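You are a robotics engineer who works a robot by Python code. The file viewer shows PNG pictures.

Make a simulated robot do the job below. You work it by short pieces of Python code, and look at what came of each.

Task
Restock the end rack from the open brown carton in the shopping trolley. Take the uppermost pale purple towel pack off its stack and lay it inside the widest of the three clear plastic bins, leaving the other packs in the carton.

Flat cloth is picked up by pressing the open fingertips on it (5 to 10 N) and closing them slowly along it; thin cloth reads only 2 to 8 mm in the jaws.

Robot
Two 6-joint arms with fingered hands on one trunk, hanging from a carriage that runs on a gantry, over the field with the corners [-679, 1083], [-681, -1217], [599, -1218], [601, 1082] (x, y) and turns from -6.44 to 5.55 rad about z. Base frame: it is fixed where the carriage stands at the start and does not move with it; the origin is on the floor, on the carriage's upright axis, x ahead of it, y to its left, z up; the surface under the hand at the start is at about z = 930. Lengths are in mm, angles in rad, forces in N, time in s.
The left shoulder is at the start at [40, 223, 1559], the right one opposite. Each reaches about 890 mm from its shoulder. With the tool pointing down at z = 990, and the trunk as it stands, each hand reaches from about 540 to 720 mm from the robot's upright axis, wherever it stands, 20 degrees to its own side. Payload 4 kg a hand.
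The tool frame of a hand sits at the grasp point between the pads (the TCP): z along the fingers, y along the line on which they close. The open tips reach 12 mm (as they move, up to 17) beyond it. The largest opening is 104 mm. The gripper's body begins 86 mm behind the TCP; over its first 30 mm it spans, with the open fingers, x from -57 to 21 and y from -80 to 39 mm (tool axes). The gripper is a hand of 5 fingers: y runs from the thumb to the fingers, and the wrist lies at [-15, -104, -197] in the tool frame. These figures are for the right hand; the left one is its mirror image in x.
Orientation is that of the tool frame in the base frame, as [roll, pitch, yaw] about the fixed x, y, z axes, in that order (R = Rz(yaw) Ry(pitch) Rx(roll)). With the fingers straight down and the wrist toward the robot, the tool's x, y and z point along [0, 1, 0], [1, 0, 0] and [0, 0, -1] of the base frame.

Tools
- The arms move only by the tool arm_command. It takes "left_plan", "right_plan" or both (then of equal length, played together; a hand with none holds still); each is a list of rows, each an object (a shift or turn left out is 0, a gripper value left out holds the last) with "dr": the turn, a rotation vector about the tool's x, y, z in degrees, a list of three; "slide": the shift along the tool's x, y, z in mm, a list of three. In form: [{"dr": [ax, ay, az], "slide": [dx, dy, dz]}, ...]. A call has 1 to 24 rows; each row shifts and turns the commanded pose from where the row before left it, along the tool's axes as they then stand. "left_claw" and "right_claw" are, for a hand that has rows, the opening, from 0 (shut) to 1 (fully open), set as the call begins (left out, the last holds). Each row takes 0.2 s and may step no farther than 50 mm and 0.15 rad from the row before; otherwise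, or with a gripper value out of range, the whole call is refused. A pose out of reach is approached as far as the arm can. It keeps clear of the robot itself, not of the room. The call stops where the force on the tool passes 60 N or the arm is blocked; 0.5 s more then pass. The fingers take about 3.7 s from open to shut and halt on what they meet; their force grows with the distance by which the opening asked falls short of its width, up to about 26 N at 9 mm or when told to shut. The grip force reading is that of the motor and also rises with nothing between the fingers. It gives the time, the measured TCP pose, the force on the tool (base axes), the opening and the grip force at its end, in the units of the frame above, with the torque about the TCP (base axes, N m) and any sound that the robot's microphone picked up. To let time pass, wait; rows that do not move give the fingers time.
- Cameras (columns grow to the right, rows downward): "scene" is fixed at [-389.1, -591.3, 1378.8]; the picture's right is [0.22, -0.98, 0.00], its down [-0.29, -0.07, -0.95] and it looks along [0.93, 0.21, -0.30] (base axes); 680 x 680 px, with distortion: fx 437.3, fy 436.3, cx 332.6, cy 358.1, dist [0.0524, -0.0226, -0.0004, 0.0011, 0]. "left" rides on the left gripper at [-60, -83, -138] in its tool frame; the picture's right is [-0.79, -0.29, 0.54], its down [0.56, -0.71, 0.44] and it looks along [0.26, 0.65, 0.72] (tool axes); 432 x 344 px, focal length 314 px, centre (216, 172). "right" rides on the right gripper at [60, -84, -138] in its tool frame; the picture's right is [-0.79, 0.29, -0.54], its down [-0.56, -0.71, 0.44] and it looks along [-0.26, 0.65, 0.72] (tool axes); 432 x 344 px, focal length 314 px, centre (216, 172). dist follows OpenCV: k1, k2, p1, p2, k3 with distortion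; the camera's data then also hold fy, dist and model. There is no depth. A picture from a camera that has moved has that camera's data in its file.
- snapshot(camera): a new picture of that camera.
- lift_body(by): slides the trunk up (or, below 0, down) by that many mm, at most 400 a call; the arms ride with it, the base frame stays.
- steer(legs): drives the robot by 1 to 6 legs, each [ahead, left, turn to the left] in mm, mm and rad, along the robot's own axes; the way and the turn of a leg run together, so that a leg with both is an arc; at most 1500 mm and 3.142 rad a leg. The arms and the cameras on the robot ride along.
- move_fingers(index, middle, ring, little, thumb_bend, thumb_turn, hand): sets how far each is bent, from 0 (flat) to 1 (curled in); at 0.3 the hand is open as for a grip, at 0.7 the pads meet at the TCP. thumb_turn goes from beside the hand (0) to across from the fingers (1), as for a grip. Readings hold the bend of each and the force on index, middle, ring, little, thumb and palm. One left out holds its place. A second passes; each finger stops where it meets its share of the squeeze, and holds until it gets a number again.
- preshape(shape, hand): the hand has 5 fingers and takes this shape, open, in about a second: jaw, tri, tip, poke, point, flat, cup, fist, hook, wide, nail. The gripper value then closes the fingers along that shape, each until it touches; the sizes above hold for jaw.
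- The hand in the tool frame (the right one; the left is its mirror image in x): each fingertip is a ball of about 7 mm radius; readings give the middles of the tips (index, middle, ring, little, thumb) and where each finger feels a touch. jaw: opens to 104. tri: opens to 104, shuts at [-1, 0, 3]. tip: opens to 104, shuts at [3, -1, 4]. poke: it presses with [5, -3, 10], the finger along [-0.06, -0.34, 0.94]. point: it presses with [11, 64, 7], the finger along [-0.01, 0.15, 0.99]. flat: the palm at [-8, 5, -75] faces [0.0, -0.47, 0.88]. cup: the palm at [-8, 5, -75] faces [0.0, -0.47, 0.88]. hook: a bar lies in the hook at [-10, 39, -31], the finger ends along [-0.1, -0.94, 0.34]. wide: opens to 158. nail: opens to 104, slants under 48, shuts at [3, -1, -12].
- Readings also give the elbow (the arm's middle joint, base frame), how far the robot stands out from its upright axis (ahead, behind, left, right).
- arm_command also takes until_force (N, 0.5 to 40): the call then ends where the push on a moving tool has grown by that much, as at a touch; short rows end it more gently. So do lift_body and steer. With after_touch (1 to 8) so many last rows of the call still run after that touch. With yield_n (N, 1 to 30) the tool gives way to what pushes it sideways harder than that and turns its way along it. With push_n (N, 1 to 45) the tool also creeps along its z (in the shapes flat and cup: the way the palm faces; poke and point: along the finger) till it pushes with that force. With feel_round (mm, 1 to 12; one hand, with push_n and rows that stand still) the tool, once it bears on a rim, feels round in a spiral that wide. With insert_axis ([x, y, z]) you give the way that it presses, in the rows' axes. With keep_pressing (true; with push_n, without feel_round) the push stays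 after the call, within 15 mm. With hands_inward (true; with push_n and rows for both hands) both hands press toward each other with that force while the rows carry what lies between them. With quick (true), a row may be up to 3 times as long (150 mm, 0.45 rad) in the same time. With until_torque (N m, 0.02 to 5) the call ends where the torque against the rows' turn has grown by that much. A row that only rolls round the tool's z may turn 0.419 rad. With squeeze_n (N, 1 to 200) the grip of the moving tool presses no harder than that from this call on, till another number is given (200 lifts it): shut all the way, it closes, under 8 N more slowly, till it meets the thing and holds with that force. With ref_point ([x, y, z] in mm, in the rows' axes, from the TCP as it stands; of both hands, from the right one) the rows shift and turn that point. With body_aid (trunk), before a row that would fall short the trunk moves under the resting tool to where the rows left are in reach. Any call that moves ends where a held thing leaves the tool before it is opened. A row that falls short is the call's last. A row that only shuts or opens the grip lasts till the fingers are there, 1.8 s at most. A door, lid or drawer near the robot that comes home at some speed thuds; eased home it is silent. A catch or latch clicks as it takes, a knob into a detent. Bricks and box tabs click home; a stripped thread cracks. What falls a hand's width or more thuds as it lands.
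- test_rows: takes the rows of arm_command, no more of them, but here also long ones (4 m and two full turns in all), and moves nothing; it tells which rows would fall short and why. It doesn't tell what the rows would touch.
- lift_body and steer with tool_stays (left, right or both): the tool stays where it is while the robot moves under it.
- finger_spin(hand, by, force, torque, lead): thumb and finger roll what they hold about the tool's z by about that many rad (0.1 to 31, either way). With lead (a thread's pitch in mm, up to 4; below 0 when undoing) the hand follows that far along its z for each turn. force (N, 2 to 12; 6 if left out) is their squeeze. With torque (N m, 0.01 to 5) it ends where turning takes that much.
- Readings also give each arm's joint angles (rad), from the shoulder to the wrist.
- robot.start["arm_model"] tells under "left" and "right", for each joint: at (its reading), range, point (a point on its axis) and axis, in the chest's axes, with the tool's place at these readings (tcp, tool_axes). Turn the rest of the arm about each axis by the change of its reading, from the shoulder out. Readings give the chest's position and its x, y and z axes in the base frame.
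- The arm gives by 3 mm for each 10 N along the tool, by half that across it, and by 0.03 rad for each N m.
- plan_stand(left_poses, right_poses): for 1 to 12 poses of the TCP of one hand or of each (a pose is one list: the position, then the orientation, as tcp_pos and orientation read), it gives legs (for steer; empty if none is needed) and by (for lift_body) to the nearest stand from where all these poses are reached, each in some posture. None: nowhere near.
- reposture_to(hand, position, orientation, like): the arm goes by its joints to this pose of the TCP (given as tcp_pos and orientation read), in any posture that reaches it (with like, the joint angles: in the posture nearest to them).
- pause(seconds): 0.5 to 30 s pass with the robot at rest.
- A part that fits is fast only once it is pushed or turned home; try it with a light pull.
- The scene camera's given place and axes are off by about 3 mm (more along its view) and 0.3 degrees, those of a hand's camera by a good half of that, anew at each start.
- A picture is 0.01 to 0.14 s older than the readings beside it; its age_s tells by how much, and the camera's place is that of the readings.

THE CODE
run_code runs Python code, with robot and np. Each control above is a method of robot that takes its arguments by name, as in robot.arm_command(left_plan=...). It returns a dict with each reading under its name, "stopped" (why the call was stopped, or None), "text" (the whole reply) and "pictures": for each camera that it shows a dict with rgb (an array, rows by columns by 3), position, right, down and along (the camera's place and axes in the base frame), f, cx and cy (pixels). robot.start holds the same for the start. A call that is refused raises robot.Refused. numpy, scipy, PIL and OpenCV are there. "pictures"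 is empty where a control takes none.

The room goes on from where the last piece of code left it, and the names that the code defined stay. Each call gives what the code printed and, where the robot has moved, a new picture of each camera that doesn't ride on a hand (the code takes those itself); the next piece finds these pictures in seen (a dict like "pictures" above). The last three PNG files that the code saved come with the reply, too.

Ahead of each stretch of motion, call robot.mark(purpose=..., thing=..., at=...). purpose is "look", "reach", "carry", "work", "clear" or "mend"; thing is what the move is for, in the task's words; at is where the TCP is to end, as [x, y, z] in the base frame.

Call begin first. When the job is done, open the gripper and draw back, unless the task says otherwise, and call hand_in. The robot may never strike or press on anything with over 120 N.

Request:
begin()

```text
The code runs in /workdir/runs/start0.
time: 0.0
left_tcp_pos: [526.2, 347.3, 981.0]
left_orientation: [-3.141, -0.001, 1.571]
left_force: [0.6, -0.4, -0.5]
left_ft_torque: [0.01, -0.01, -0.01]
left_grip_width: 103.6
left_gripper_force: 0.0
left_shape: jaw
left_bend: [0.3, 0.3, 0.3, 0.3, 0.3, 0.98]
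left_finger forces: [0.0, 0.0, 0.1, 0.1, 0.1, 0.0]
left_fingertips: [[-10.7, 57.7, 3.4], [9.3, 58.8, 3.2], [30.8, 59.2, -0.8], [55.0, 55.3, -18.2], [-0.1, -59.6, 2.2]]
left_joint angles: [0.141, 0.176, 0.0, 1.37, 0.202, -0.869, -0.045]
left_elbow: [119.5, 283.7, 1227.1]
right_tcp_pos: [370.3, -383.4, 1181.1]
right_orientation: [3.14, -0.001, 1.572]
right_force: [-0.4, 0.3, 0.3]
right_ft_torque: [-0.03, -0.01, 0.0]
right_grip_width: 103.7
right_gripper_force: 0.0
right_shape: jaw
right_bend: [0.3, 0.3, 0.3, 0.3, 0.3, 0.98]
right_finger forces: [0.0, 0.0, 0.0, 0.0, 0.0, 0.0]
right_fingertips: [[10.2, 58.1, 2.7], [-10.3, 58.5, 4.2], [-31.3, 59.3, 0.0], [-54.6, 54.6, -18.1], [1.1, -58.6, 2.3]]
right_joint angles: [-0.6, 1.117, 0.0, 2.344, 0.36, -0.951, 0.88]
right_elbow: [-22.1, -533.4, 1416.8]
trunk travel left (down, up): [-732.0, 68.0]
robot x, y, heading: [-1.1, -4.7, -0.002]
stands out: [602.0, 100.0, 410.0, 614.0]
chest position: [-1.5, -0.5, 1559.1]
chest axes: [[1.0, 0.0, 0.0], [0.0, 1.0, 0.0], [0.0, 0.0, 1.0]]
at 0 s; pictures: scene
```

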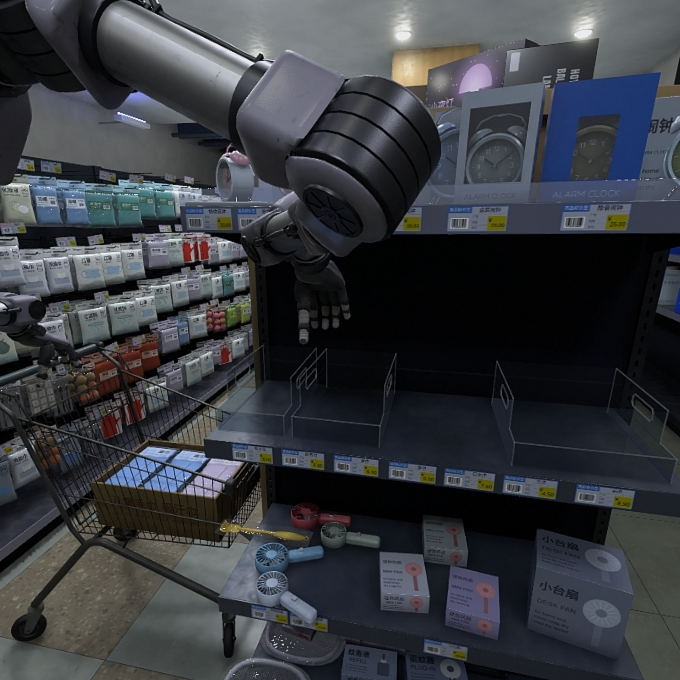

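```python
from PIL import Image
import cv2, json
print(robot.start.keys())
print(robot.start['arm_model'])
P={}
for c in ['scene','left','right']:
    r=robot.snapshot(camera=c)
    p=r['pictures'][c]; P[c]=p
    print(c,{k:v for k,v in p.items() if k!='rgb'})
    im=Image.fromarray(p['rgb']); im=im.resize((im.width*2,im.height*2),Image.LANCZOS); im.save(f'{c}0.png')
```

```text
dict_keys(['stopped', 'text', 'time', 'left_tcp_pos', 'left_orientation', 'left_force', 'left_ft_torque', 'left_grip_width', 'left_gripper_force', 'left_shape', 'left_bend', 'left_finger forces', 'left_fingertips', 'left_joint angles', 'left_elbow', 'right_tcp_pos', 'right_orientation', 'right_force', 'right_ft_torque', 'right_grip_width', 'right_gripper_force', 'right_shape', 'right_bend', 'right_finger forces', 'right_fingertips', 'right_joint angles', 'right_elbow', 'trunk travel left (down, up)', 'robot x, y, heading', 'stands out', 'chest position', 'chest axes', 'pictures', 'arm_model'])
{'left': {'at': [0.1412, 0.17698, 0.0, 1.36991, 0.20316, -0.86882, -0.04608], 'range': [[-1.15192, 2.96706], [-0.40143, 2.56563], [0.0, 0.0], [0.03491, 2.51327], [-2.86234, 2.86234], [-2.00713, 2.00713], [-3.00197, 3.00197]], 'point': [[40.0, 152.4, 0.0], [40.0, 223.0, 0.0], [54.3, 241.2, -100.6], [117.6, 283.5, -331.1], [214.4, 292.2, -366.5], [421.7, 362.1, -380.1], [454.8, 362.1, -424.0]], 'axis': [[0.0, -1.0, 0.0], [0.99, 0.0, 0.1407], [0.0, 0.0, 0.0], [0.0248, -0.9844, -0.1742], [-0.9978, -0.0351, 0.0566], [0.0367, -0.9989, 0.0277], [-0.6019, 0.0, 0.7986]], 'slides': [False, False, False, False, False, False, False], 'tcp': [526.1, 347.1, -577.3], 'tool_axes': [[0.0, 1.0, 0.0], [1.0, 0.0, 0.0001], [0.0001, 0.0, -1.0]]}, 'right': {'at': [-0.60057, 1.11614, 0.0, 2.3445, 0.35971, -0.95138, 0.87965], 'range':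 [[-1.15192, 2.96706], [-0.40143, 2.56563], [0.0, 0.0], [0.03491, 2.51327], [-2.86234, 2.86234], [-2.00713, 2.00713], [-3.00197, 3.00197]], 'point': [[40.0, -152.3, 0.0], [40.0, -223.0, 0.0], [14.4, -315.7, -37.4], [-20.4, -532.2, -141.8], [67.1, -489.6, -176.5], [266.0, -397.6, -179.2], [299.1, -397.6, -223.1]], 'axis': [[0.0, -1.0, 0.0], [-0.825, 0.0, 0.5651], [0.0, 0.0, 0.0], [0.5077, -0.4391, 0.7412], [0.7636, 0.6278, -0.1511], [0.6156, -0.6373, 0.4635], [0.6019, 0.0006, -0.7986]], 'slides': [False, False, False, False, False, False, False], 'tcp': [370.5, -382.5, -376.5], 'tool_axes': [[-0.0004, 1.0, 0.0004], [1.0, 0.0004, 0.0001], [0.0001, 0.0004, -1.0]]}}
scene {'position': array([-389.1, -591.3, 1378.8]), 'right': array([ 0.218, -0.976,  0.   ]), 'down': array([-0.2908, -0.065 , -0.9546]), 'along': array([ 0.9316,  0.2081, -0.298 ]), 'f': 437.3, 'cx': 332.6, 'cy': 358.1, 'fy': 436.3, 'dist': array([ 0.0524, -0.0226, -0.0004,  0.0011,  0.    ]), 'model': 'radial', 'age_s': 0.026}
left {'position': array([ 442.3,  286.6, 1119.5]), 'right': array([-0.2903, -0.7887, -0.5421]), 'down': array([-0.7052,  0.5591, -0.436 ]), 'along': array([ 0.6469,  0.2557, -0.7185]), 'f': 313.8, 'cx': 216.0, 'cy': 172.0, 'age_s': 0.032}
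right {'position': array([ 285.3, -321.6, 1322.1]), 'right': array([ 0.288 , -0.7893,  0.5422]), 'down': array([-0.7062, -0.5575, -0.4365]), 'along': array([ 0.6468, -0.2572, -0.718 ]), 'f': 313.8, 'cx': 216.0, 'cy': 172.0, 'age_s': 0.019}
at 0 s; pictures: scene0.png, left0.png, right0.png
```

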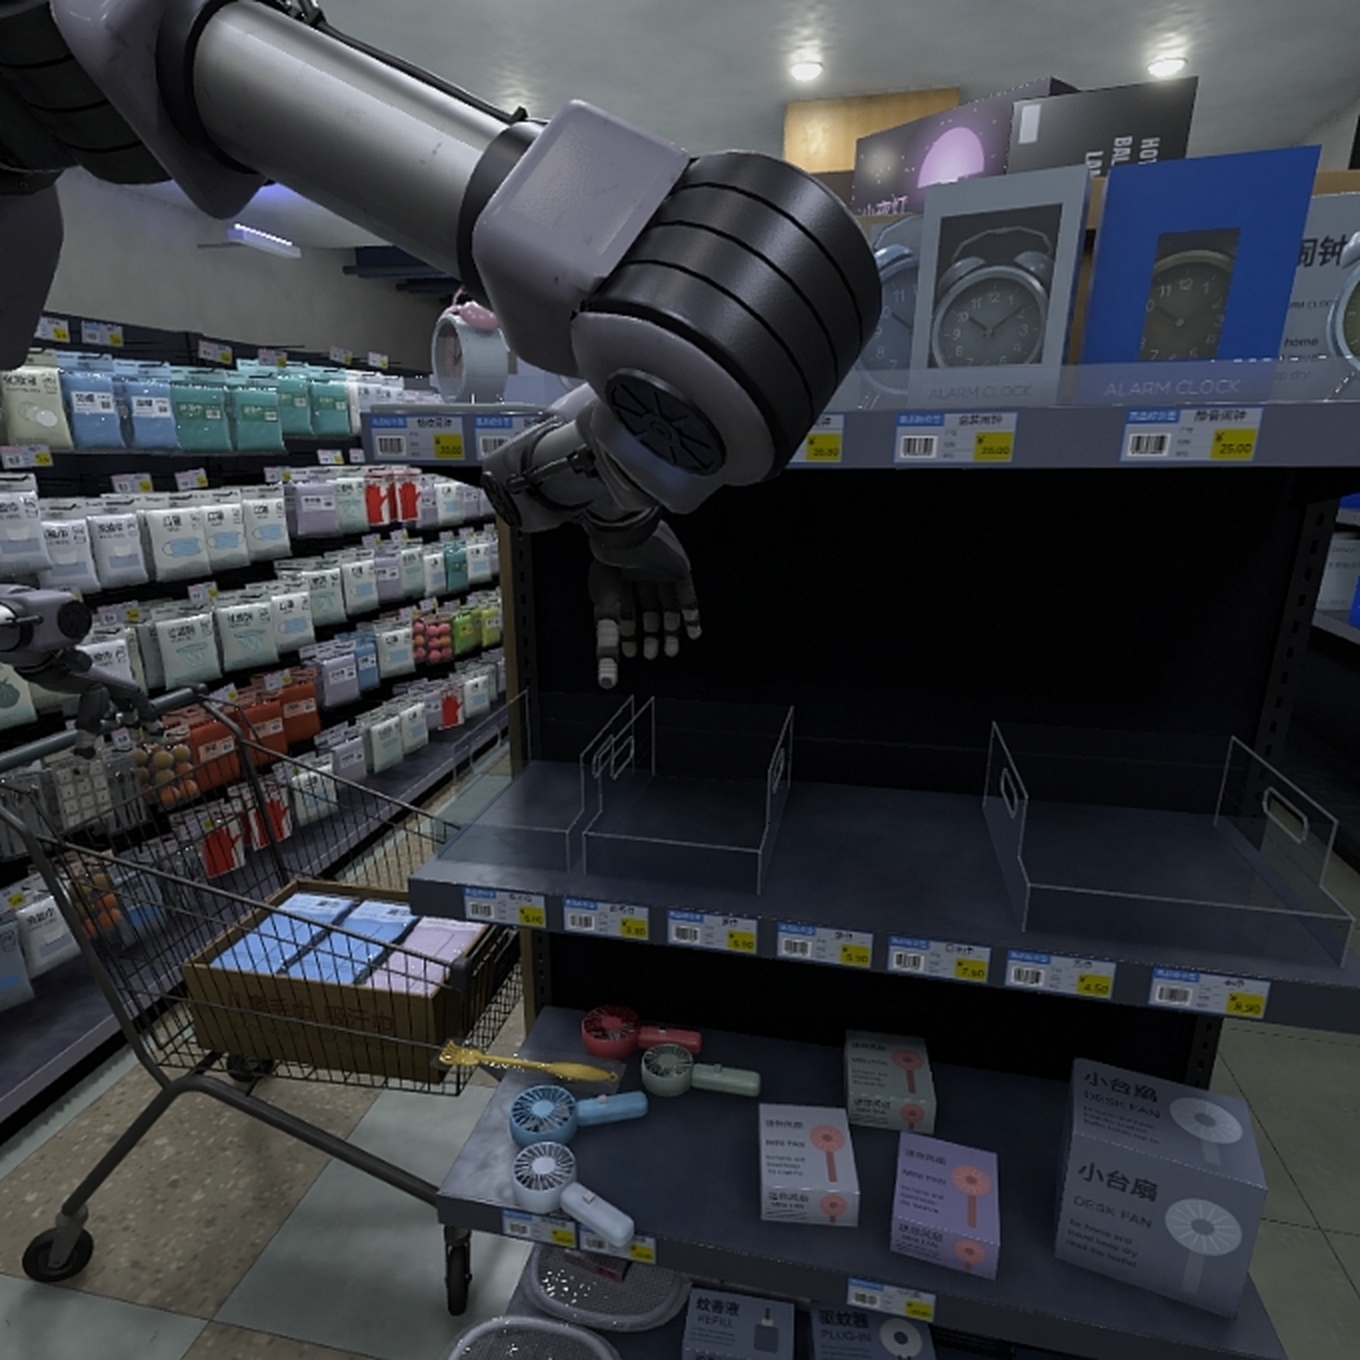

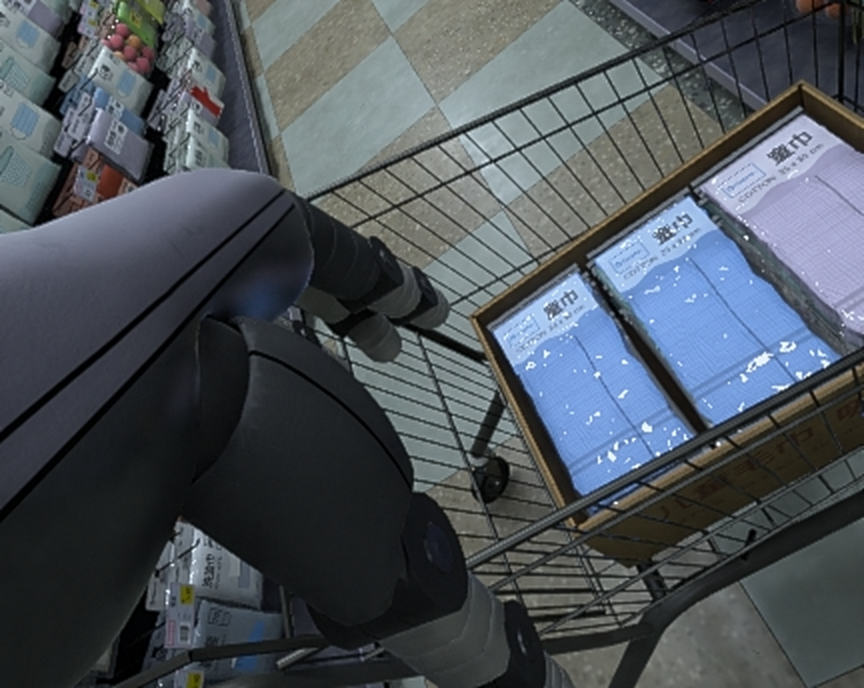

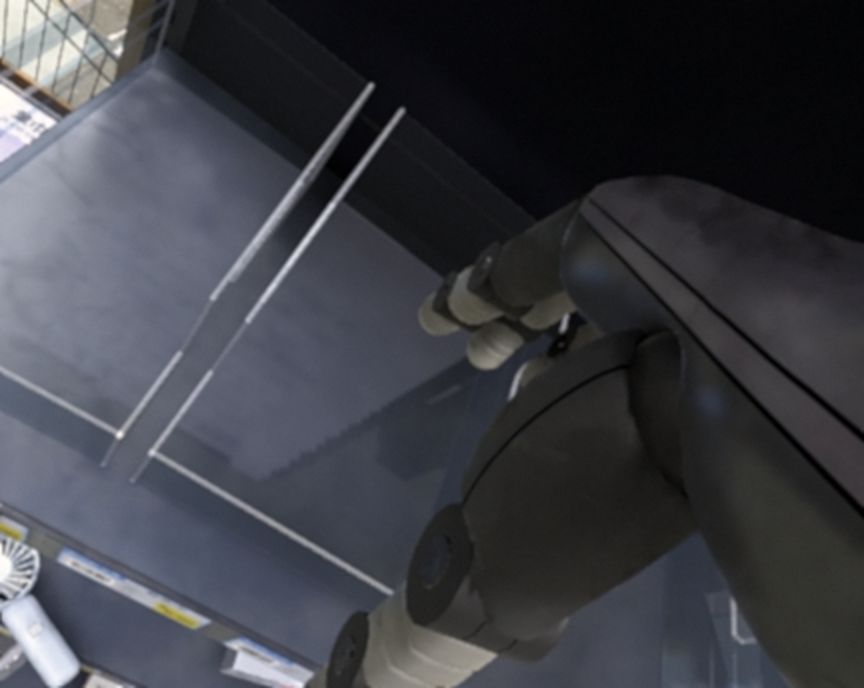

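```python
from PIL import ImageDraw
def ray(p,u,v):
    if 'dist' in p:
        K=np.array([[p['f'],0,p['cx']],[0,p['fy'],p['cy']],[0,0,1]])
        x,y=cv2.undistortPoints(np.array([[[u,v]]],float),K,np.array(p['dist']))[0,0]
    else:
        x,y=(u-p['cx'])/p['f'],(v-p['cy'])/p['f']
    d=np.array(p['along'])+x*np.array(p['right'])+y*np.array(p['down'])
    return np.array(p['position'],float),d/np.linalg.norm(d)
def proj(p,X):
    X=np.atleast_2d(np.array(X,float))-p['position']
    c=np.stack([X@p['right'],X@p['down'],X@p['along']],1)
    if 'dist' in p:
        K=np.array([[p['f'],0,p['cx']],[0,p['fy'],p['cy']],[0,0,1]])
        return cv2.projectPoints(c,np.zeros(3),np.zeros(3),K,np.array(p['dist']))[0][:,0]
    return np.stack([p['cx']+p['f']*c[:,0]/c[:,2],p['cy']+p['f']*c[:,1]/c[:,2]],1)
def onz(p,u,v,z):
    o,d=ray(p,u,v); return o+d*(z-o[2])/d[2]
def onx(p,u,v,x):
    o,d=ray(p,u,v); return o+d*(x-o[0])/d[0]
def tri(*obs):
    A=np.zeros((3,3));b=np.zeros(3);R=[]
    for p,u,v in obs:
        o,d=ray(p,u,v);M=np.eye(3)-np.outer(d,d);A+=M;b+=M@o;R.append((o,M))
    X=np.linalg.solve(A,b)
    return X.round(1),[round(float(np.linalg.norm(M@(X-o))),1) for o,M in R]
def crop(p,box,s,name,gamma=1.0,step=10):
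    a=(255*(p['rgb']/255.)**gamma).astype(np.uint8)
    im=Image.fromarray(a).crop(box); im=im.resize((im.width*s,im.height*s),Image.BICUBIC)
    d=ImageDraw.Draw(im)
    for u in range((box[0]//step+1)*step,box[2],step):
        x=(u-box[0]+.5)*s; d.line([x,0,x,8],fill='yellow'); d.text((x-8,10),str(u),fill='yellow')
    for v in range((box[1]//step+1)*step,box[3],step):
        y=(v-box[1]+.5)*s; d.line([0,y,8,y],fill='yellow'); d.text((10,y-5),str(v),fill='yellow')
    im.save(name)
crop(P['scene'],(70,400,290,570),6,'a.png',0.7)
crop(P['left'],(216,20,432,300),5,'b.png',0.8)
crop(P['scene'],(190,320,680,520),3,'c.png',0.55,20)
```

```text
at 0 s; pictures: a.png, b.png, c.png
```

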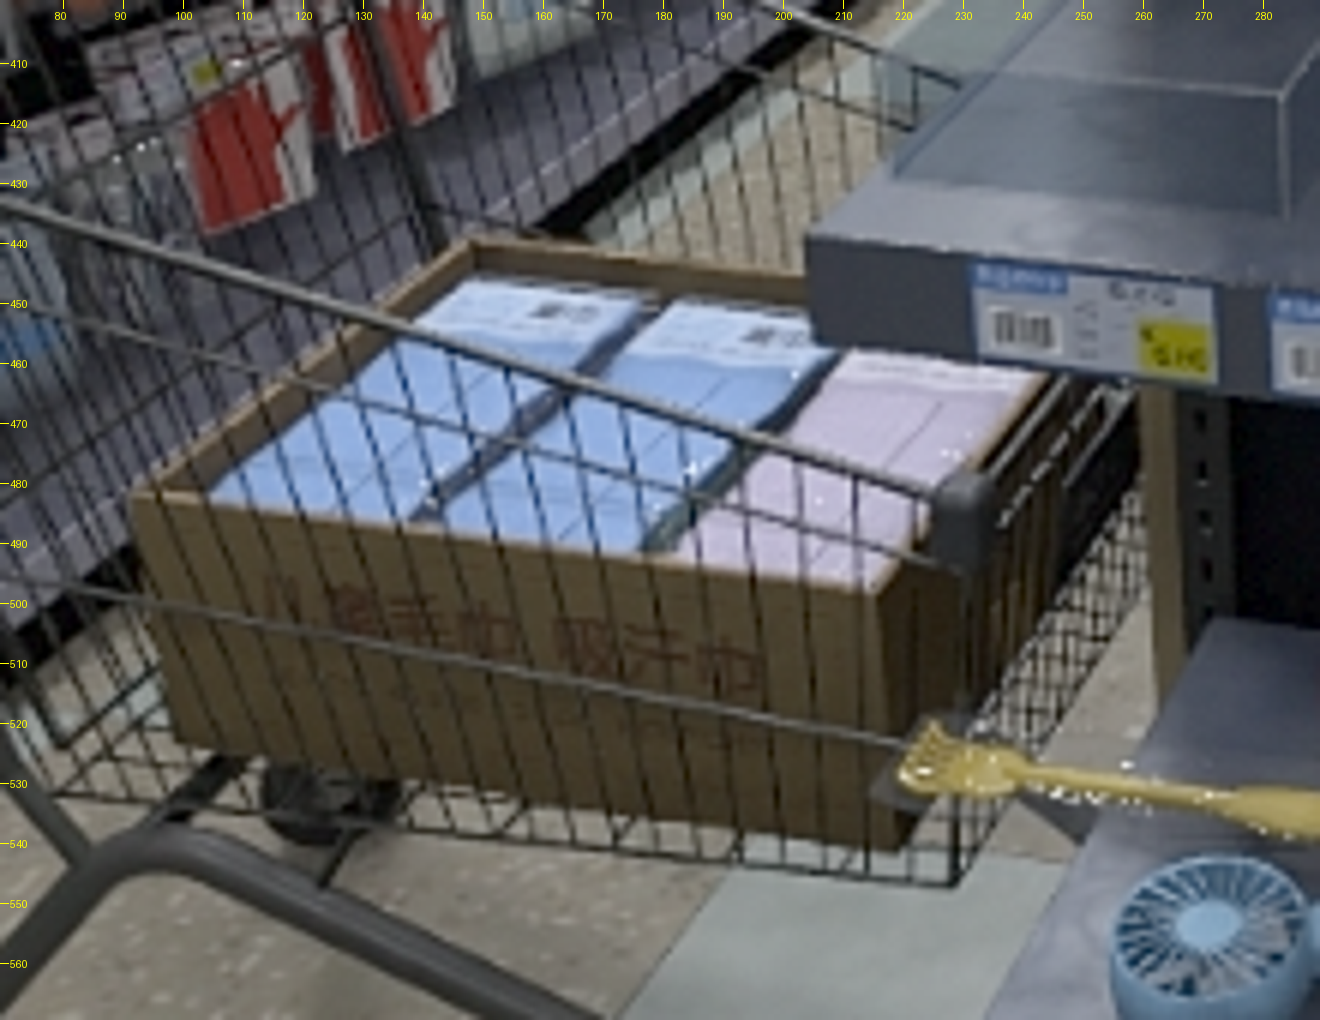

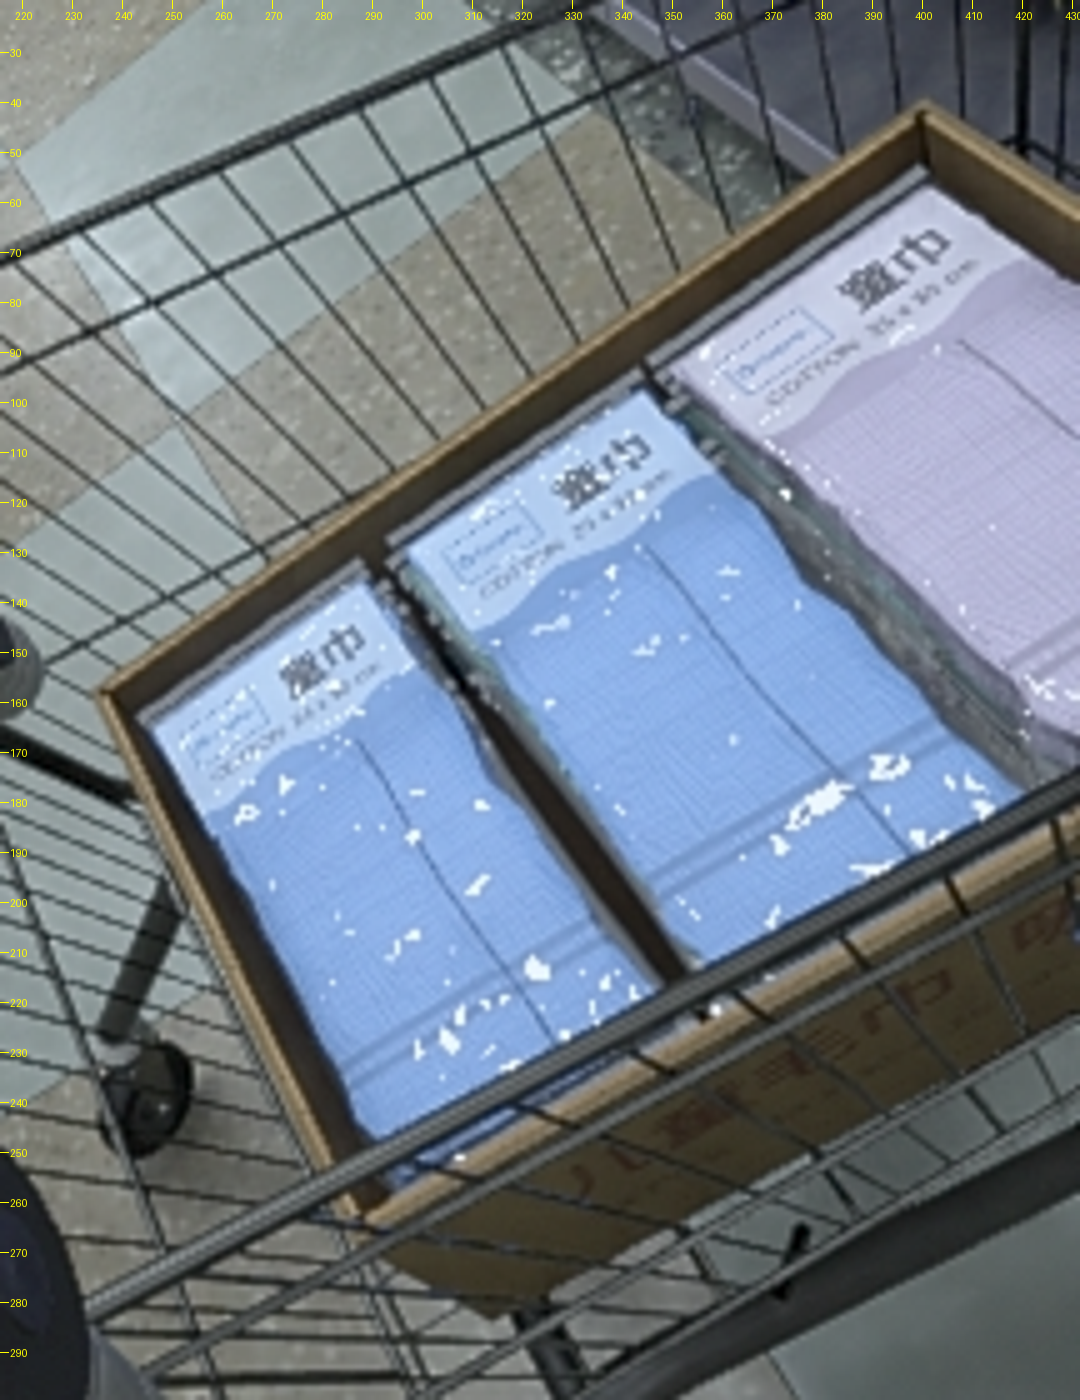

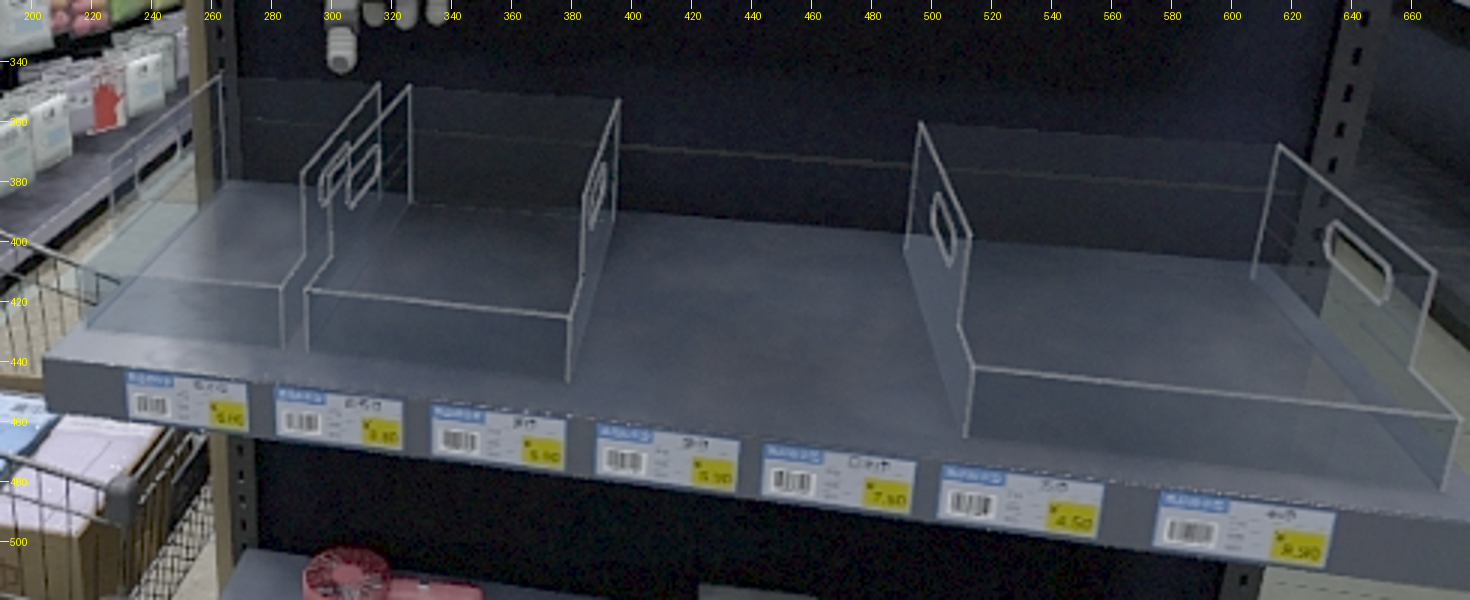

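```python
S,L,Rr=P['scene'],P['left'],P['right']
print('carton far-left',tri((S,147.5,439.3),(L,235,157.5)))
print('carton near-left',tri((S,91.5,481.5),(L,287.5,264.5)))
print('carton near-left bottom',tri((S,99,523),(L,314,283)))
print('blue1 text',tri((S,163.5,451.3),(L,280,151.5)))
print('blue2 text',tri((S,199,455.3),(L,336,113.5)))
print('purple line start',tri((S,226.3,466),(L,407,87.5)))
print('bin mid front-left top',tri((S,292,416.3),(Rr,76,226.5)))
print('bin left front-right top',tri((S,283,415),(Rr,59.5,217.5)))
print('bin mid back-left top',tri((S,326,348),(Rr,201,54.5)))
print('bin left back-right top',tri((S,315.8,347.3),(Rr,185.5,42)))
print('bin mid front-left bot',tri((S,292,436.5),(Rr,66,240.5)))
crop(Rr,(0,0,220,344),4,'a.png',0.8)
crop(S,(0,270,290,680),3,'b.png',0.7,20)
```

```text
carton far-left (array([923.1, 419.1, 587.9]), [0.3, 0.3])
carton near-left (array([645.1, 421.7, 584.3]), [3.6, 3.6])
carton near-left bottom (array([645.6, 425.2, 426.1]), [1.1, 1.1])
blue1 text (array([877. , 325.9, 572. ]), [1.2, 1.2])
blue2 text (array([879.9, 187.4, 569.2]), [2.4, 2.4])
purple line start (array([837.9,  61.8, 565.9]), [2.8, 2.8])
bin mid front-left top (array([ 413.7, -323.3,  987.2]), [1.2, 1.2])
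bin left front-right top (array([ 412.4, -304.5,  989.1]), [0.6, 0.6])
bin mid back-left top (array([ 699.1, -328.3, 1056.2]), [2.3, 2.3])
bin left back-right top (array([ 697.1, -300.7, 1057.2]), [2.3, 2.3])
bin mid front-left bot (array([ 411.8, -323. ,  941.1]), [0.9, 0.9])
at 0 s; pictures: a.png, b.png
```

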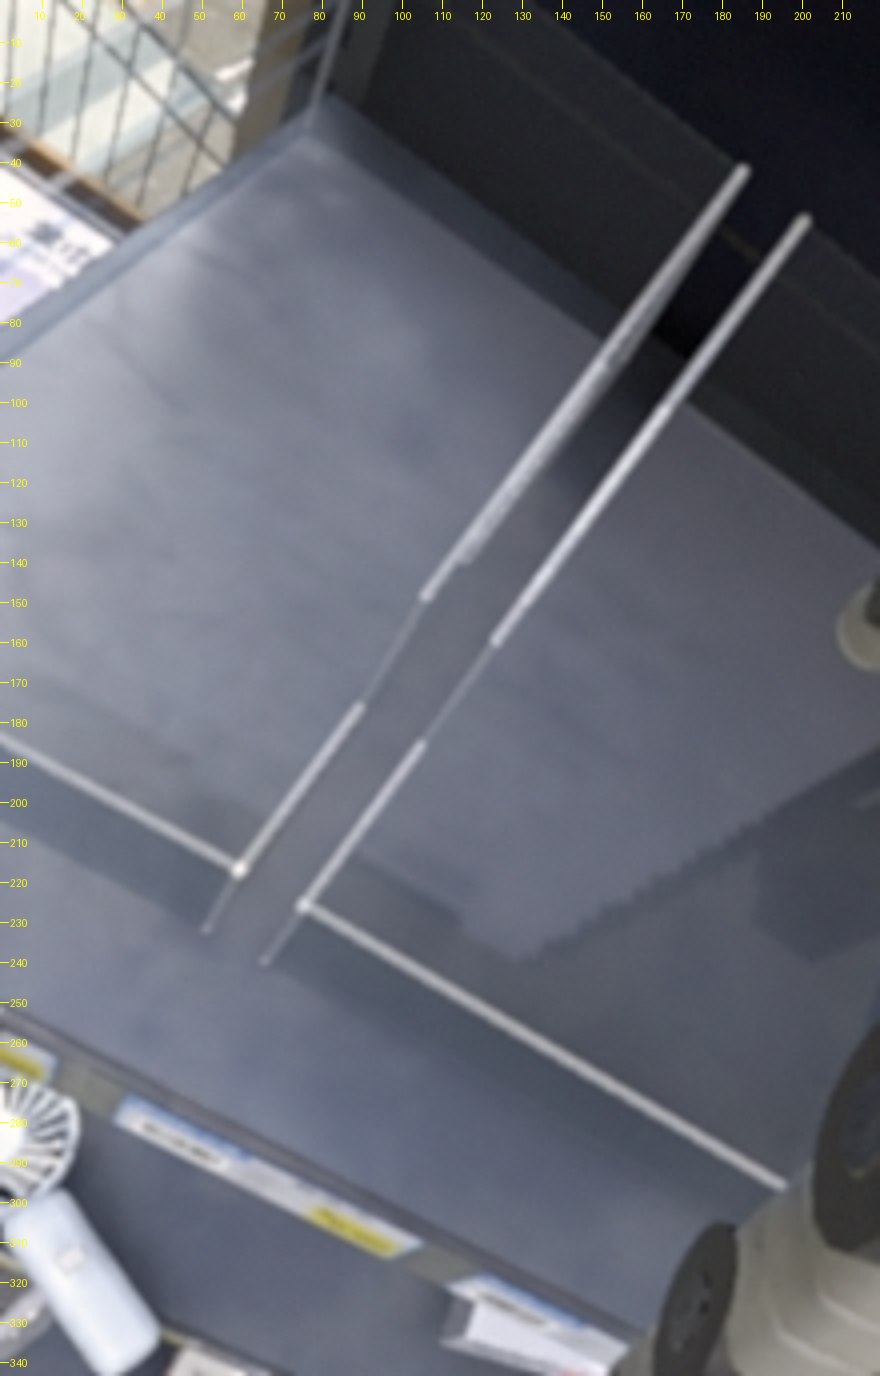

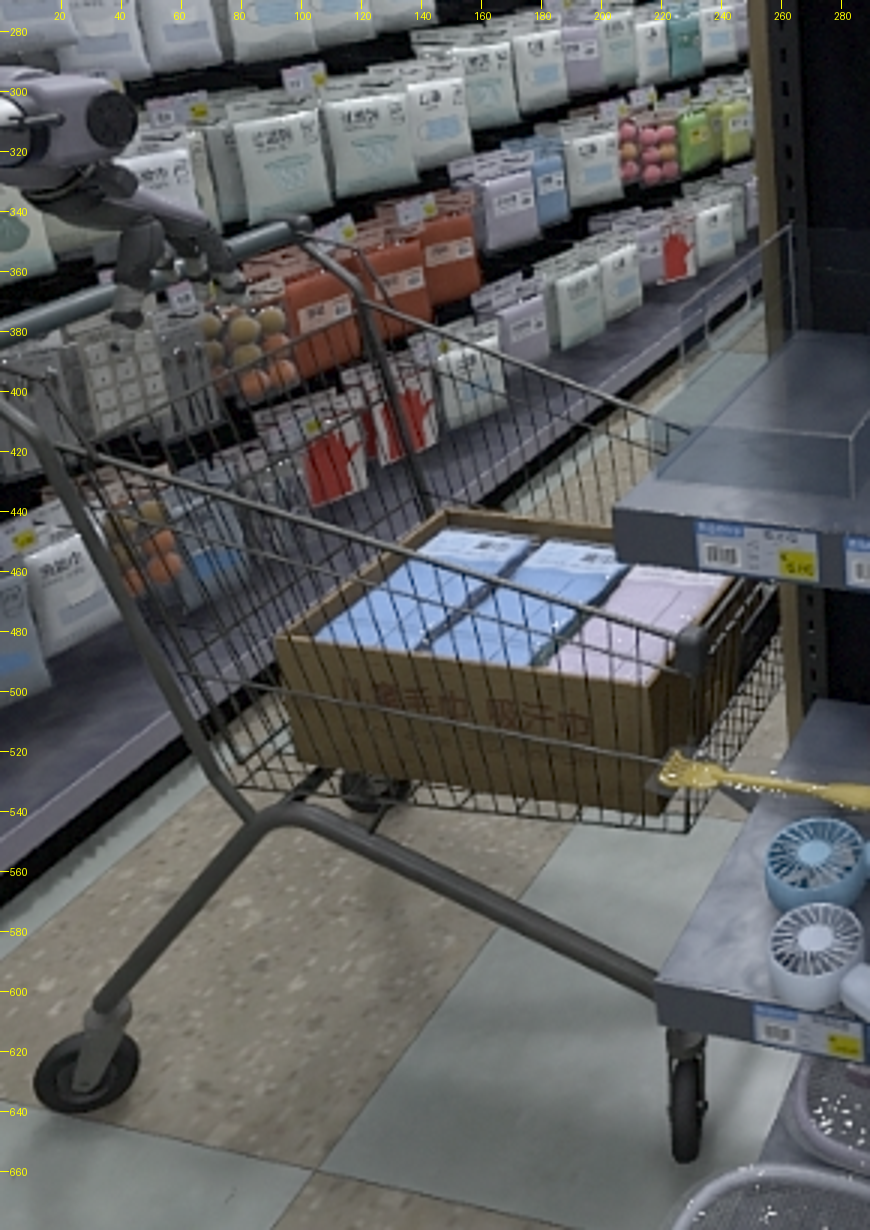

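```python
np.set_printoptions(precision=1,suppress=True)
print('carton NR',onz(S,215.5,498.5,586),'FR',onz(L,400,40,586),'NL',onz(S,91.5,481.5,586),onz(L,287.5,264.5,586))
for n,(u,v) in dict(FL=(346,92),FR=(401,54),NL=(422,163)).items(): print('purple',n,onz(L,u,v,568))
print('purple text',tri((L,394,73.5),(Rr,17,61)))
for n,(u,v) in dict(b1L=(217,410),b1R=(283,415),b2L=(292,416.3),b2R=(379.3,425),b3L=(513.5,442),b3R=(675,458)).items(): print(n,onz(S,u,v,988))
for n,(u,v) in dict(b1L=(263,344.5),b1R=(315.8,347.3),b2L=(326,348),b2R=(395.5,352.5),b3L=(496,360),b3R=(615.5,367.7),b3Lf=(512.5,398.5),b3Rf=(667.5,410)).items(): print('top',n,onz(S,u,v,1057))
for n,(u,v) in dict(b1L=(218,429),b2L=(292,436.5),b2R=(379,446.5),b3L=(511.5,465),b3R=(670.5,482.5),b3Lb=(491.5,403),b3Rb=(607.5,412),shelfFL=(204,438.5),shelfF=(679,492)).items(): print('bot',n,onz(S,u,v,938))
for n,(u,v) in dict(upper_bot=(500,233.5),upper_top=(500,203),upper_botL=(182,231),upper_topL=(182,206),ub2=(670,233),guard=(600,181)).items(): print(n,onx(S,u,v,380),onx(S,u,v,420))
print('trolley front near corner top',onx(S,229,481,610),'bottom',onz(S,228.5,546.5,420))
print('trolley rear near bottom',onz(S,78,531.5,420))
def topview(p,z,x0,x1,y0,y1,s,name,gamma=0.8,step=20):
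    xs=np.arange(x1,x0,-1/s); ys=np.arange(y1,y0,-1/s)
    Y,X=np.meshgrid(ys,xs)
    uv=proj(p,np.stack([X.ravel(),Y.ravel(),np.full(X.size,z)],1)).astype(np.float32)
    a=cv2.remap(p['rgb'],uv[:,0].reshape(X.shape),uv[:,1].reshape(X.shape),cv2.INTER_CUBIC)
    im=Image.fromarray((255*(a/255.)**gamma).astype(np.uint8)); d=ImageDraw.Draw(im)
    for y in range(int(np.ceil(y0/step))*step,int(y1),step):
        u=(y1-y)*s; d.line([u,0,u,8],fill='red'); d.text((u-8,10),str(y),fill='red')
    for x in range(int(np.ceil(x0/step))*step,int(x1),step):
        v=(x1-x)*s; d.line([0,v,8,v],fill='red'); d.text((10,v-5),str(x),fill='red')
    im.save(name)
topview(L,568,600,960,-60,460,2.5,'a.png')
topview(S,568,600,960,-60,460,2.5,'b.png')
```

```text
carton NR [637.4  -3.7 586. ] FR [926.   10.2 586. ] NL [639.6 421.3 586. ] [647.3 419.  586. ]
purple FL [910.6 145.  568. ]
purple FR [909.8  21.9 568. ]
purple NL [689.8 142.2 568. ]
purple text (array([891.3,  52.3, 552. ]), [0.1, 0.1])
b1L [ 408.9 -156.4  988. ]
b1R [ 415.  -304.2  988. ]
b2L [ 412.9 -324.8  988. ]
b2R [ 411.9 -508.4  988. ]
b3L [ 397.3 -757.2  988. ]
b3R [  400.3 -1012.3   988. ]
top b1L [ 697.6 -153.1 1057. ]
top b1R [ 702.2 -301.4 1057. ]
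top b2L [ 701.5 -329.6 1057. ]
top b2R [ 699.4 -513.9 1057. ]
top b3L [ 687.7 -755.3 1057. ]
top b3R [  684.6 -1007.8  1057. ]
top b3Lf [ 440.1 -754.4 1057. ]
top b3Rf [  445.2 -1007.2  1057. ]
bot b1L [ 417.  -150.6  938. ]
bot b2L [ 418.  -321.8  938. ]
bot b2R [ 415.3 -508.9  938. ]
bot b3L [ 401.3 -759.7  938. ]
bot b3R [  404.6 -1017.2   938. ]
bot b3Lb [ 703.5 -758.9  938. ]
bot b3Rb [  708.5 -1019.2   938. ]
bot shelfFL [ 369.8 -142.3  938. ]
bot shelfF [  375.8 -1017.    938. ]
upper_bot [ 380.  -691.4 1358.7] [ 420.  -696.6 1357.7]
upper_top [ 380.  -686.1 1404.1] [ 420.  -691.  1405.4]
upper_botL [ 380.  -133.5 1360.4] [ 420.  -109.7 1359.5]
upper_topL [ 380.  -138.8 1403.9] [ 420.  -115.3 1405.2]
ub2 [ 380.  -922.7 1358.2] [ 420.  -939.9 1357.1]
guard [ 380.  -819.4 1431.5] [ 420.  -831.3 1434.3]
trolley front near corner top [610.  -66.1 671.6] bottom [637.3 -33.8 420. ]
trolley rear near bottom [602.  468.3 420. ]
at 0 s; pictures: a.png, b.png
```

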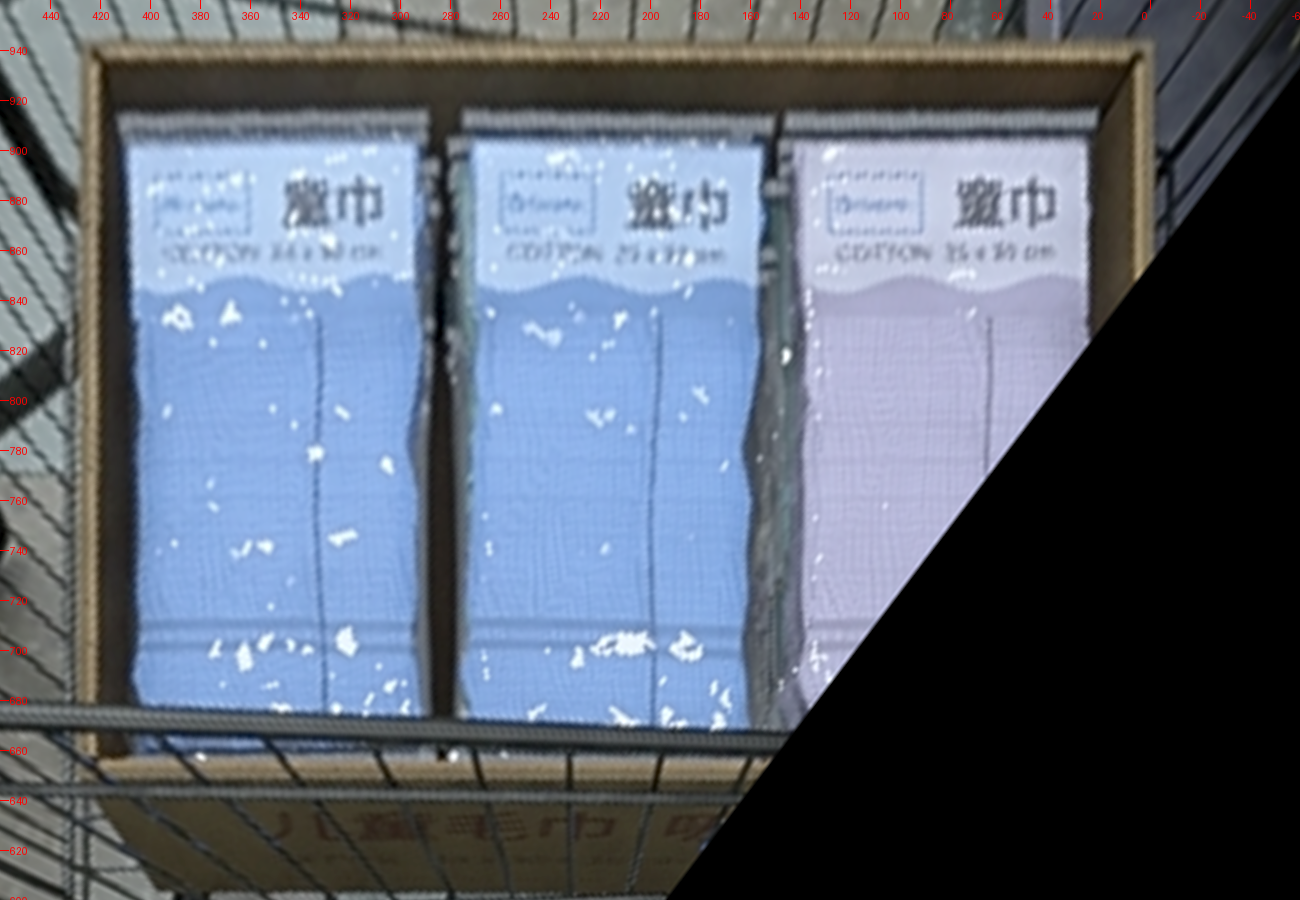

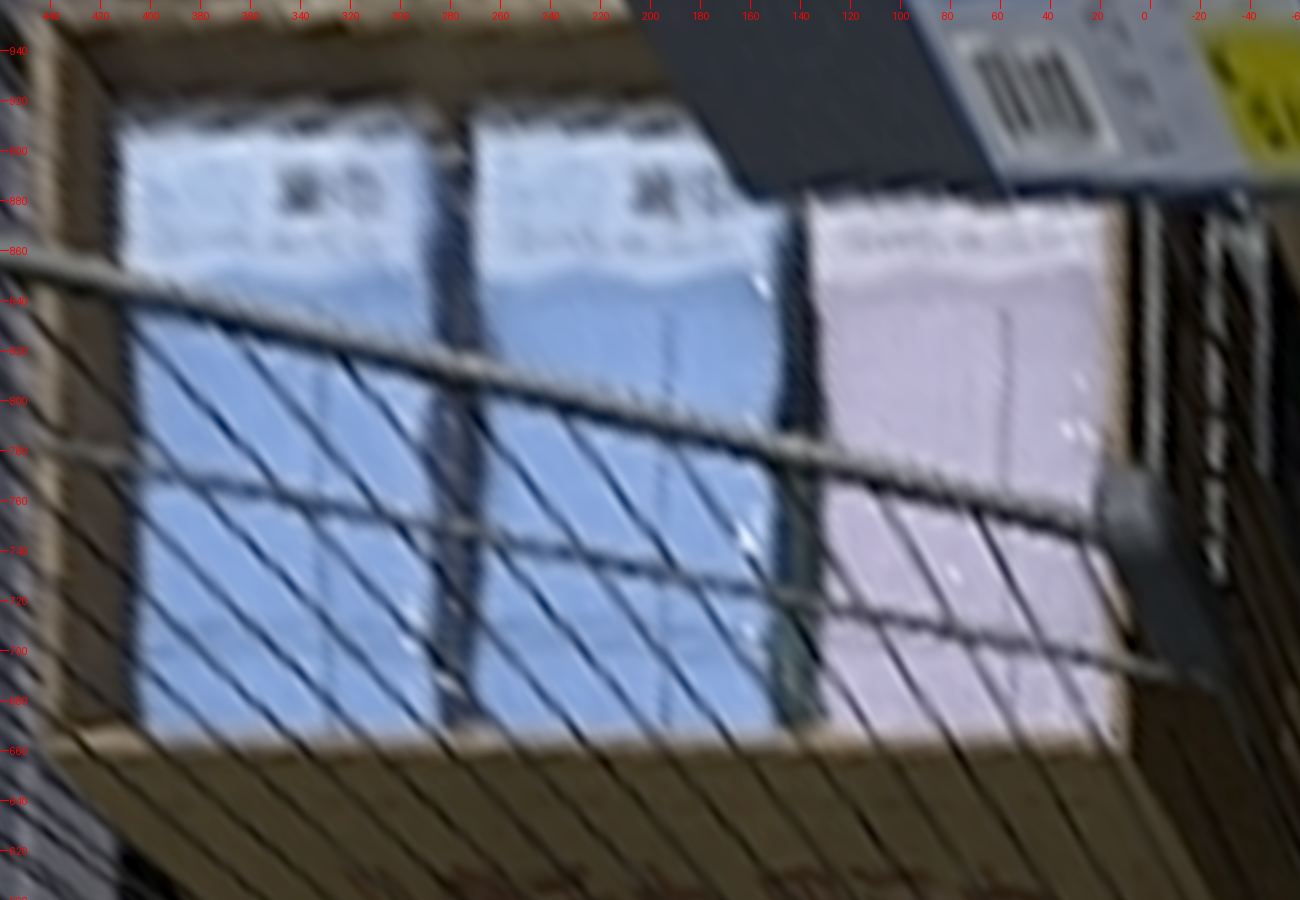

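```python
from scipy.spatial.transform import Rotation as Ro
from scipy.optimize import least_squares
def plane(p,a,b):
    o,d1=ray(p,*a);_,d2=ray(p,*b);n=np.cross(d1,d2);n/=np.linalg.norm(n);return n,n@o
def hit(p,uv,pl):
    o,d=ray(p,*uv);return o+d*(pl[1]-pl[0]@o)/(pl[0]@d)
pl=plane(L,(234,282),(431,175.5))
for uv in [(20,419),(70,433.5),(150,458.5),(224,482)]: print('near rim',hit(S,uv,pl))
pl=plane(L,(216,70),(325,22))
for uv in [(122,370),(200,403),(228,413)]: print('far rim',hit(S,uv,pl))
print('handle far end',onx(S,98,345,1020),onx(S,98,345,1050))
print('trunk',onx(S,15,180,0),onx(S,15,180,80),onx(S,30,130,80))
print('lower shelf FL',[hit(S,(219,597),(np.array([0,1.,0]),-142))])
print('post',[hit(S,(252,300),(np.array([0,1.,0]),-130))])
AM=robot.start['arm_model']
def fk(side,q):
    m=AM[side];R=np.eye(3);t=np.zeros(3);pts=[]
    for i in range(7):
        p=np.array(m['point'][i]);pts.append(R@p+t)
        a=np.array(m['axis'][i])
        if np.linalg.norm(a)<.5: continue
        Ri=Ro.from_rotvec(a/np.linalg.norm(a)*(q[i]-m['at'][i])).as_matrix()
        t=t+R@(p-Ri@p);R=R@Ri
    return R@np.array(m['tcp'])+t,R@np.array(m['tool_axes']).T,np.array(pts)
def Rz(a): return Ro.from_euler('z',a).as_matrix()
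def ik(side,pos,Rt,st,q0=None):
    x,y,h,cz=st;m=AM[side];c=np.array([x,y,cz]);Rb=Rz(h)
    pl=Rb.T@(np.array(pos)-c);Rl=Rb.T@Rt;idx=[0,1,3,4,5,6]
    q0=np.array(m['at'] if q0 is None else q0);rg=np.array(m['range'])[idx]
    def f(v):
        q=np.zeros(7);q[idx]=v;p,R,_=fk(side,q)
        return np.r_[p-pl,200*Ro.from_matrix(R@Rl.T).as_rotvec()]
    s=least_squares(f,np.clip(q0[idx],rg[:,0]+1e-3,rg[:,1]-1e-3),bounds=(rg[:,0],rg[:,1]))
    q=np.zeros(7);q[idx]=s.x
    return q,np.linalg.norm(s.fun),fk(side,q)[2]@Rb.T+c
Rg=np.array([[1,0,0],[0,-1,0],[0,0,-1.]]).T
np.set_printoptions(precision=2,suppress=True,linewidth=170)
for st in [(300,250,-.7,1250),(350,300,-.8,1280),(400,300,-.8,1300),(400,200,-.6,1300),(400,400,-1.0,1280),(350,150,-.5,1280)]:
    print(st,'right hand',Rz(st[2])@[370,-383,-378]+[st[0],st[1],st[3]])
    for z in [558,700,800]:
        q,e,pts=ik('left',[780,82,z],Rg,st);print('  ',z,q,round(e,1),pts[3].round(),pts[5].round())
for st in [(50,-700,-.7,1559),(50,-700,-.7,1480),(100,-650,-.8,1520),(50,-800,-.5,1520),(100,-550,-1.0,1520)]:
    print(st,'right elbow',Rz(st[2])@[-22,-533,-142]+[st[0],st[1],st[3]])
    for p in [[540,-885,960],[540,-885,1040],[240,-885,1040]]:
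        q,e,pts=ik('left',p,Rg,st);print('  ',p,q,round(e,1),pts[1].round(),pts[3].round(),pts[5].round())
```

```text
near rim [574.1 561.6 819.5]
near rim [584.  409.9 783.5]
near rim [603.1 173.2 718.6]
near rim [620.8 -44.5 658.5]
far rim [667.2 274.8 961.4]
far rim [933.4 193.7 752.5]
far rim [702.6 -31.  837.9]
handle far end [1020.   652.4  917.8] [1050.   678.9  907.9]
trunk [   0.  -187.1 1414.7] [  80.  -104.  1422.1] [  80.  -138.1 1473.7]
lower shelf FL [array([ 373.9, -142. ,  515.5])]
post [array([ 693.7, -130. , 1179.5])]
(300, 250, -0.7, 1250) right hand [ 336.26 -281.3   872.  ]
   558 [ 0.24 -0.01  0.    0.99  0.63 -0.88 -1.2 ] 0.0 [558. 322. 923.] [795. 186. 755.]
   700 [ 0.1  -0.02  0.    1.62  0.48 -1.3  -0.9 ] 0.0 [519. 347. 911.] [795. 186. 897.]
   800 [ 0.14 -0.03  0.    1.89  0.45 -1.58 -0.76] 0.0 [526. 337. 913.] [795. 186. 997.]
(350, 300, -0.8, 1280) right hand [ 333.03 -232.26  902.  ]
   558 [ 0.21 -0.06  0.    0.91  0.59 -0.72 -1.14] 0.0 [593. 340. 950.] [795. 186. 755.]
   700 [ 0.03 -0.11  0.    1.6   0.37 -1.17 -0.86] 0.0 [540. 373. 939.] [795. 186. 897.]
   800 [ 0.04 -0.14  0.    1.89  0.3  -1.47 -0.76] 0.0 [534. 360. 941.] [795. 186. 997.]
(400, 300, -0.8, 1300) right hand [ 383.03 -232.26  922.  ]
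   558 [ 0.14 -0.12  0.    0.92  0.54 -0.65 -1.15] 0.0 [611. 341. 966.] [795. 186. 755.]
   700 [-0.06 -0.21  0.    1.62  0.29 -1.11 -0.9 ] 0.0 [544. 371. 962.] [795. 186. 897.]
   800 [-0.06 -0.28  0.    1.92  0.19 -1.42 -0.84] 0.0 [525. 352. 969.] [795. 186. 997.]
(400, 200, -0.6, 1300) right hand [ 489.12 -325.02  922.  ]
   558 [ 0.06 -0.11  0.    1.03  0.59 -0.8  -1.34] 0.0 [578. 302. 960.] [795. 186. 755.]
   700 [-0.13 -0.19  0.    1.7   0.37 -1.24 -1.09] 0.0 [510. 315. 961.] [795. 186. 897.]
   800 [-0.13 -0.27  0.    2.01  0.28 -1.54 -1.02] 0.0 [496. 292. 968.] [795. 186. 997.]
(400, 400, -1.0, 1280) right hand [ 277.63 -118.28  902.  ]
   558 [ 0.22 -0.11  0.    0.87  0.43 -0.58 -0.88] 0.0 [635. 379. 953.] [795. 186. 755.]
   700 [ 0.04 -0.17  0.    1.56  0.21 -1.06 -0.66] 0.0 [583. 419. 942.] [795. 186. 897.]
   800 [ 0.05 -0.23  0.    1.85  0.13 -1.37 -0.61] 0.0 [570. 405. 947.] [795. 186. 997.]
(350, 150, -0.5, 1280) right hand [ 491.09 -363.5   902.  ]
   558 [ 0.14 -0.05  0.    1.02  0.65 -0.93 -1.41] 0.0 [552. 275. 944.] [795. 186. 755.]
   700 [-0.03 -0.09  0.    1.68  0.49 -1.35 -1.12] 0.0 [495. 290. 937.] [795. 186. 897.]
   800 [-0.01 -0.12  0.    1.98  0.44 -1.64 -0.99] 0.0 [495. 277. 938.] [795. 186. 997.]
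(50, -700, -0.7, 1559) right elbow [ -310.19 -1093.49  1417.  ]
   [540, -885, 960] [ 0.18 -0.03  0.    1.37  0.5  -1.15 -0.99] 0.0 [ 224. -555. 1559.] [ 286. -622. 1226.] [ 555. -781. 1157.]
   [540, -885, 1040] [ 0.16 -0.04  0.    1.65  0.45 -1.38 -0.86] 0.0 [ 224. -555. 1559.] [ 279. -620. 1224.] [ 555. -781. 1237.]
   [240, -885, 1040] [-0.45 -0.4   0.    2.05  0.51 -1.36 -1.17] 78.8 [ 224. -555. 1559.] [  54. -588. 1260.] [ 336. -715. 1183.]
(50, -700, -0.7, 1480) right elbow [ -310.19 -1093.49  1338.  ]
   [540, -885, 960] [ 0.16 -0.04  0.    1.64  0.45 -1.37 -0.87] 0.0 [ 224. -555. 1480.] [ 279. -620. 1145.] [ 555. -781. 1157.]
   [540, -885, 1040] [ 0.2  -0.05  0.    1.85  0.43 -1.6  -0.76] 0.0 [ 224. -555. 1480.] [ 287. -631. 1149.] [ 555. -781. 1237.]
   [240, -885, 1040] [-0.43 -0.4   0.    2.28  0.55 -1.61 -1.04] 97.3 [ 224. -555. 1480.] [  59. -592. 1179.] [ 359. -702. 1174.]
(100, -650, -0.8, 1520) right elbow [ -297.68 -1005.56  1378.  ]
   [540, -885, 960] [ 0.08 -0.12  0.    1.6   0.34 -1.22 -0.83] 0.0 [ 288. -523. 1520.] [ 298. -593. 1182.] [ 555. -781. 1157.]
   [540, -885, 1040] [ 0.1  -0.15  0.    1.83  0.3  -1.46 -0.75] 0.0 [ 288. -523. 1520.] [ 295. -605. 1184.] [ 555. -781. 1237.]
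   [240, -885, 1040] [-0.44 -0.4   0.    2.09  0.62 -1.4  -1.09] 119.0 [ 288. -523. 1520.] [ 116. -540. 1221.] [ 386. -698. 1152.]
(50, -800, -0.5, 1520) right elbow [ -224.84 -1257.2   1378.  ]
   [540, -885, 960] [ 0.14 -0.04  0.    1.54  0.52 -1.38 -1.09] 0.0 [ 192. -623. 1520.] [ 255. -675. 1184.] [ 555. -781. 1157.]
   [540, -885, 1040] [ 0.16 -0.06  0.    1.78  0.5  -1.6  -0.97] 0.0 [ 192. -623. 1520.] [ 256. -680. 1185.] [ 555. -781. 1237.]
   [240, -885, 1040] [-0.6  -0.4   0.    2.3   0.53 -1.58 -1.3 ] 65.1 [ 192. -623. 1520.] [  -6. -668. 1241.] [ 307. -712. 1193.]
(100, -550, -1.0, 1520) right elbow [-360.39 -819.47 1378.  ]
   [540, -885, 960] [ 0.17 -0.06  0.    1.48  0.31 -1.11 -0.64] 0.0 [ 309. -463. 1520.] [ 340. -547. 1186.] [ 555. -781. 1157.]
   [540, -885, 1040] [ 0.18 -0.07  0.    1.71  0.27 -1.35 -0.56] 0.0 [ 309. -463. 1520.] [ 338. -553. 1188.] [ 555. -781. 1237.]
   [240, -885, 1040] [-0.17 -0.4   0.    1.88  0.46 -1.34 -0.81] 116.2 [ 309. -463. 1520.] [ 183. -516. 1203.] [ 408. -741. 1165.]
at 0 s; pictures: none, as the robot has not moved
```

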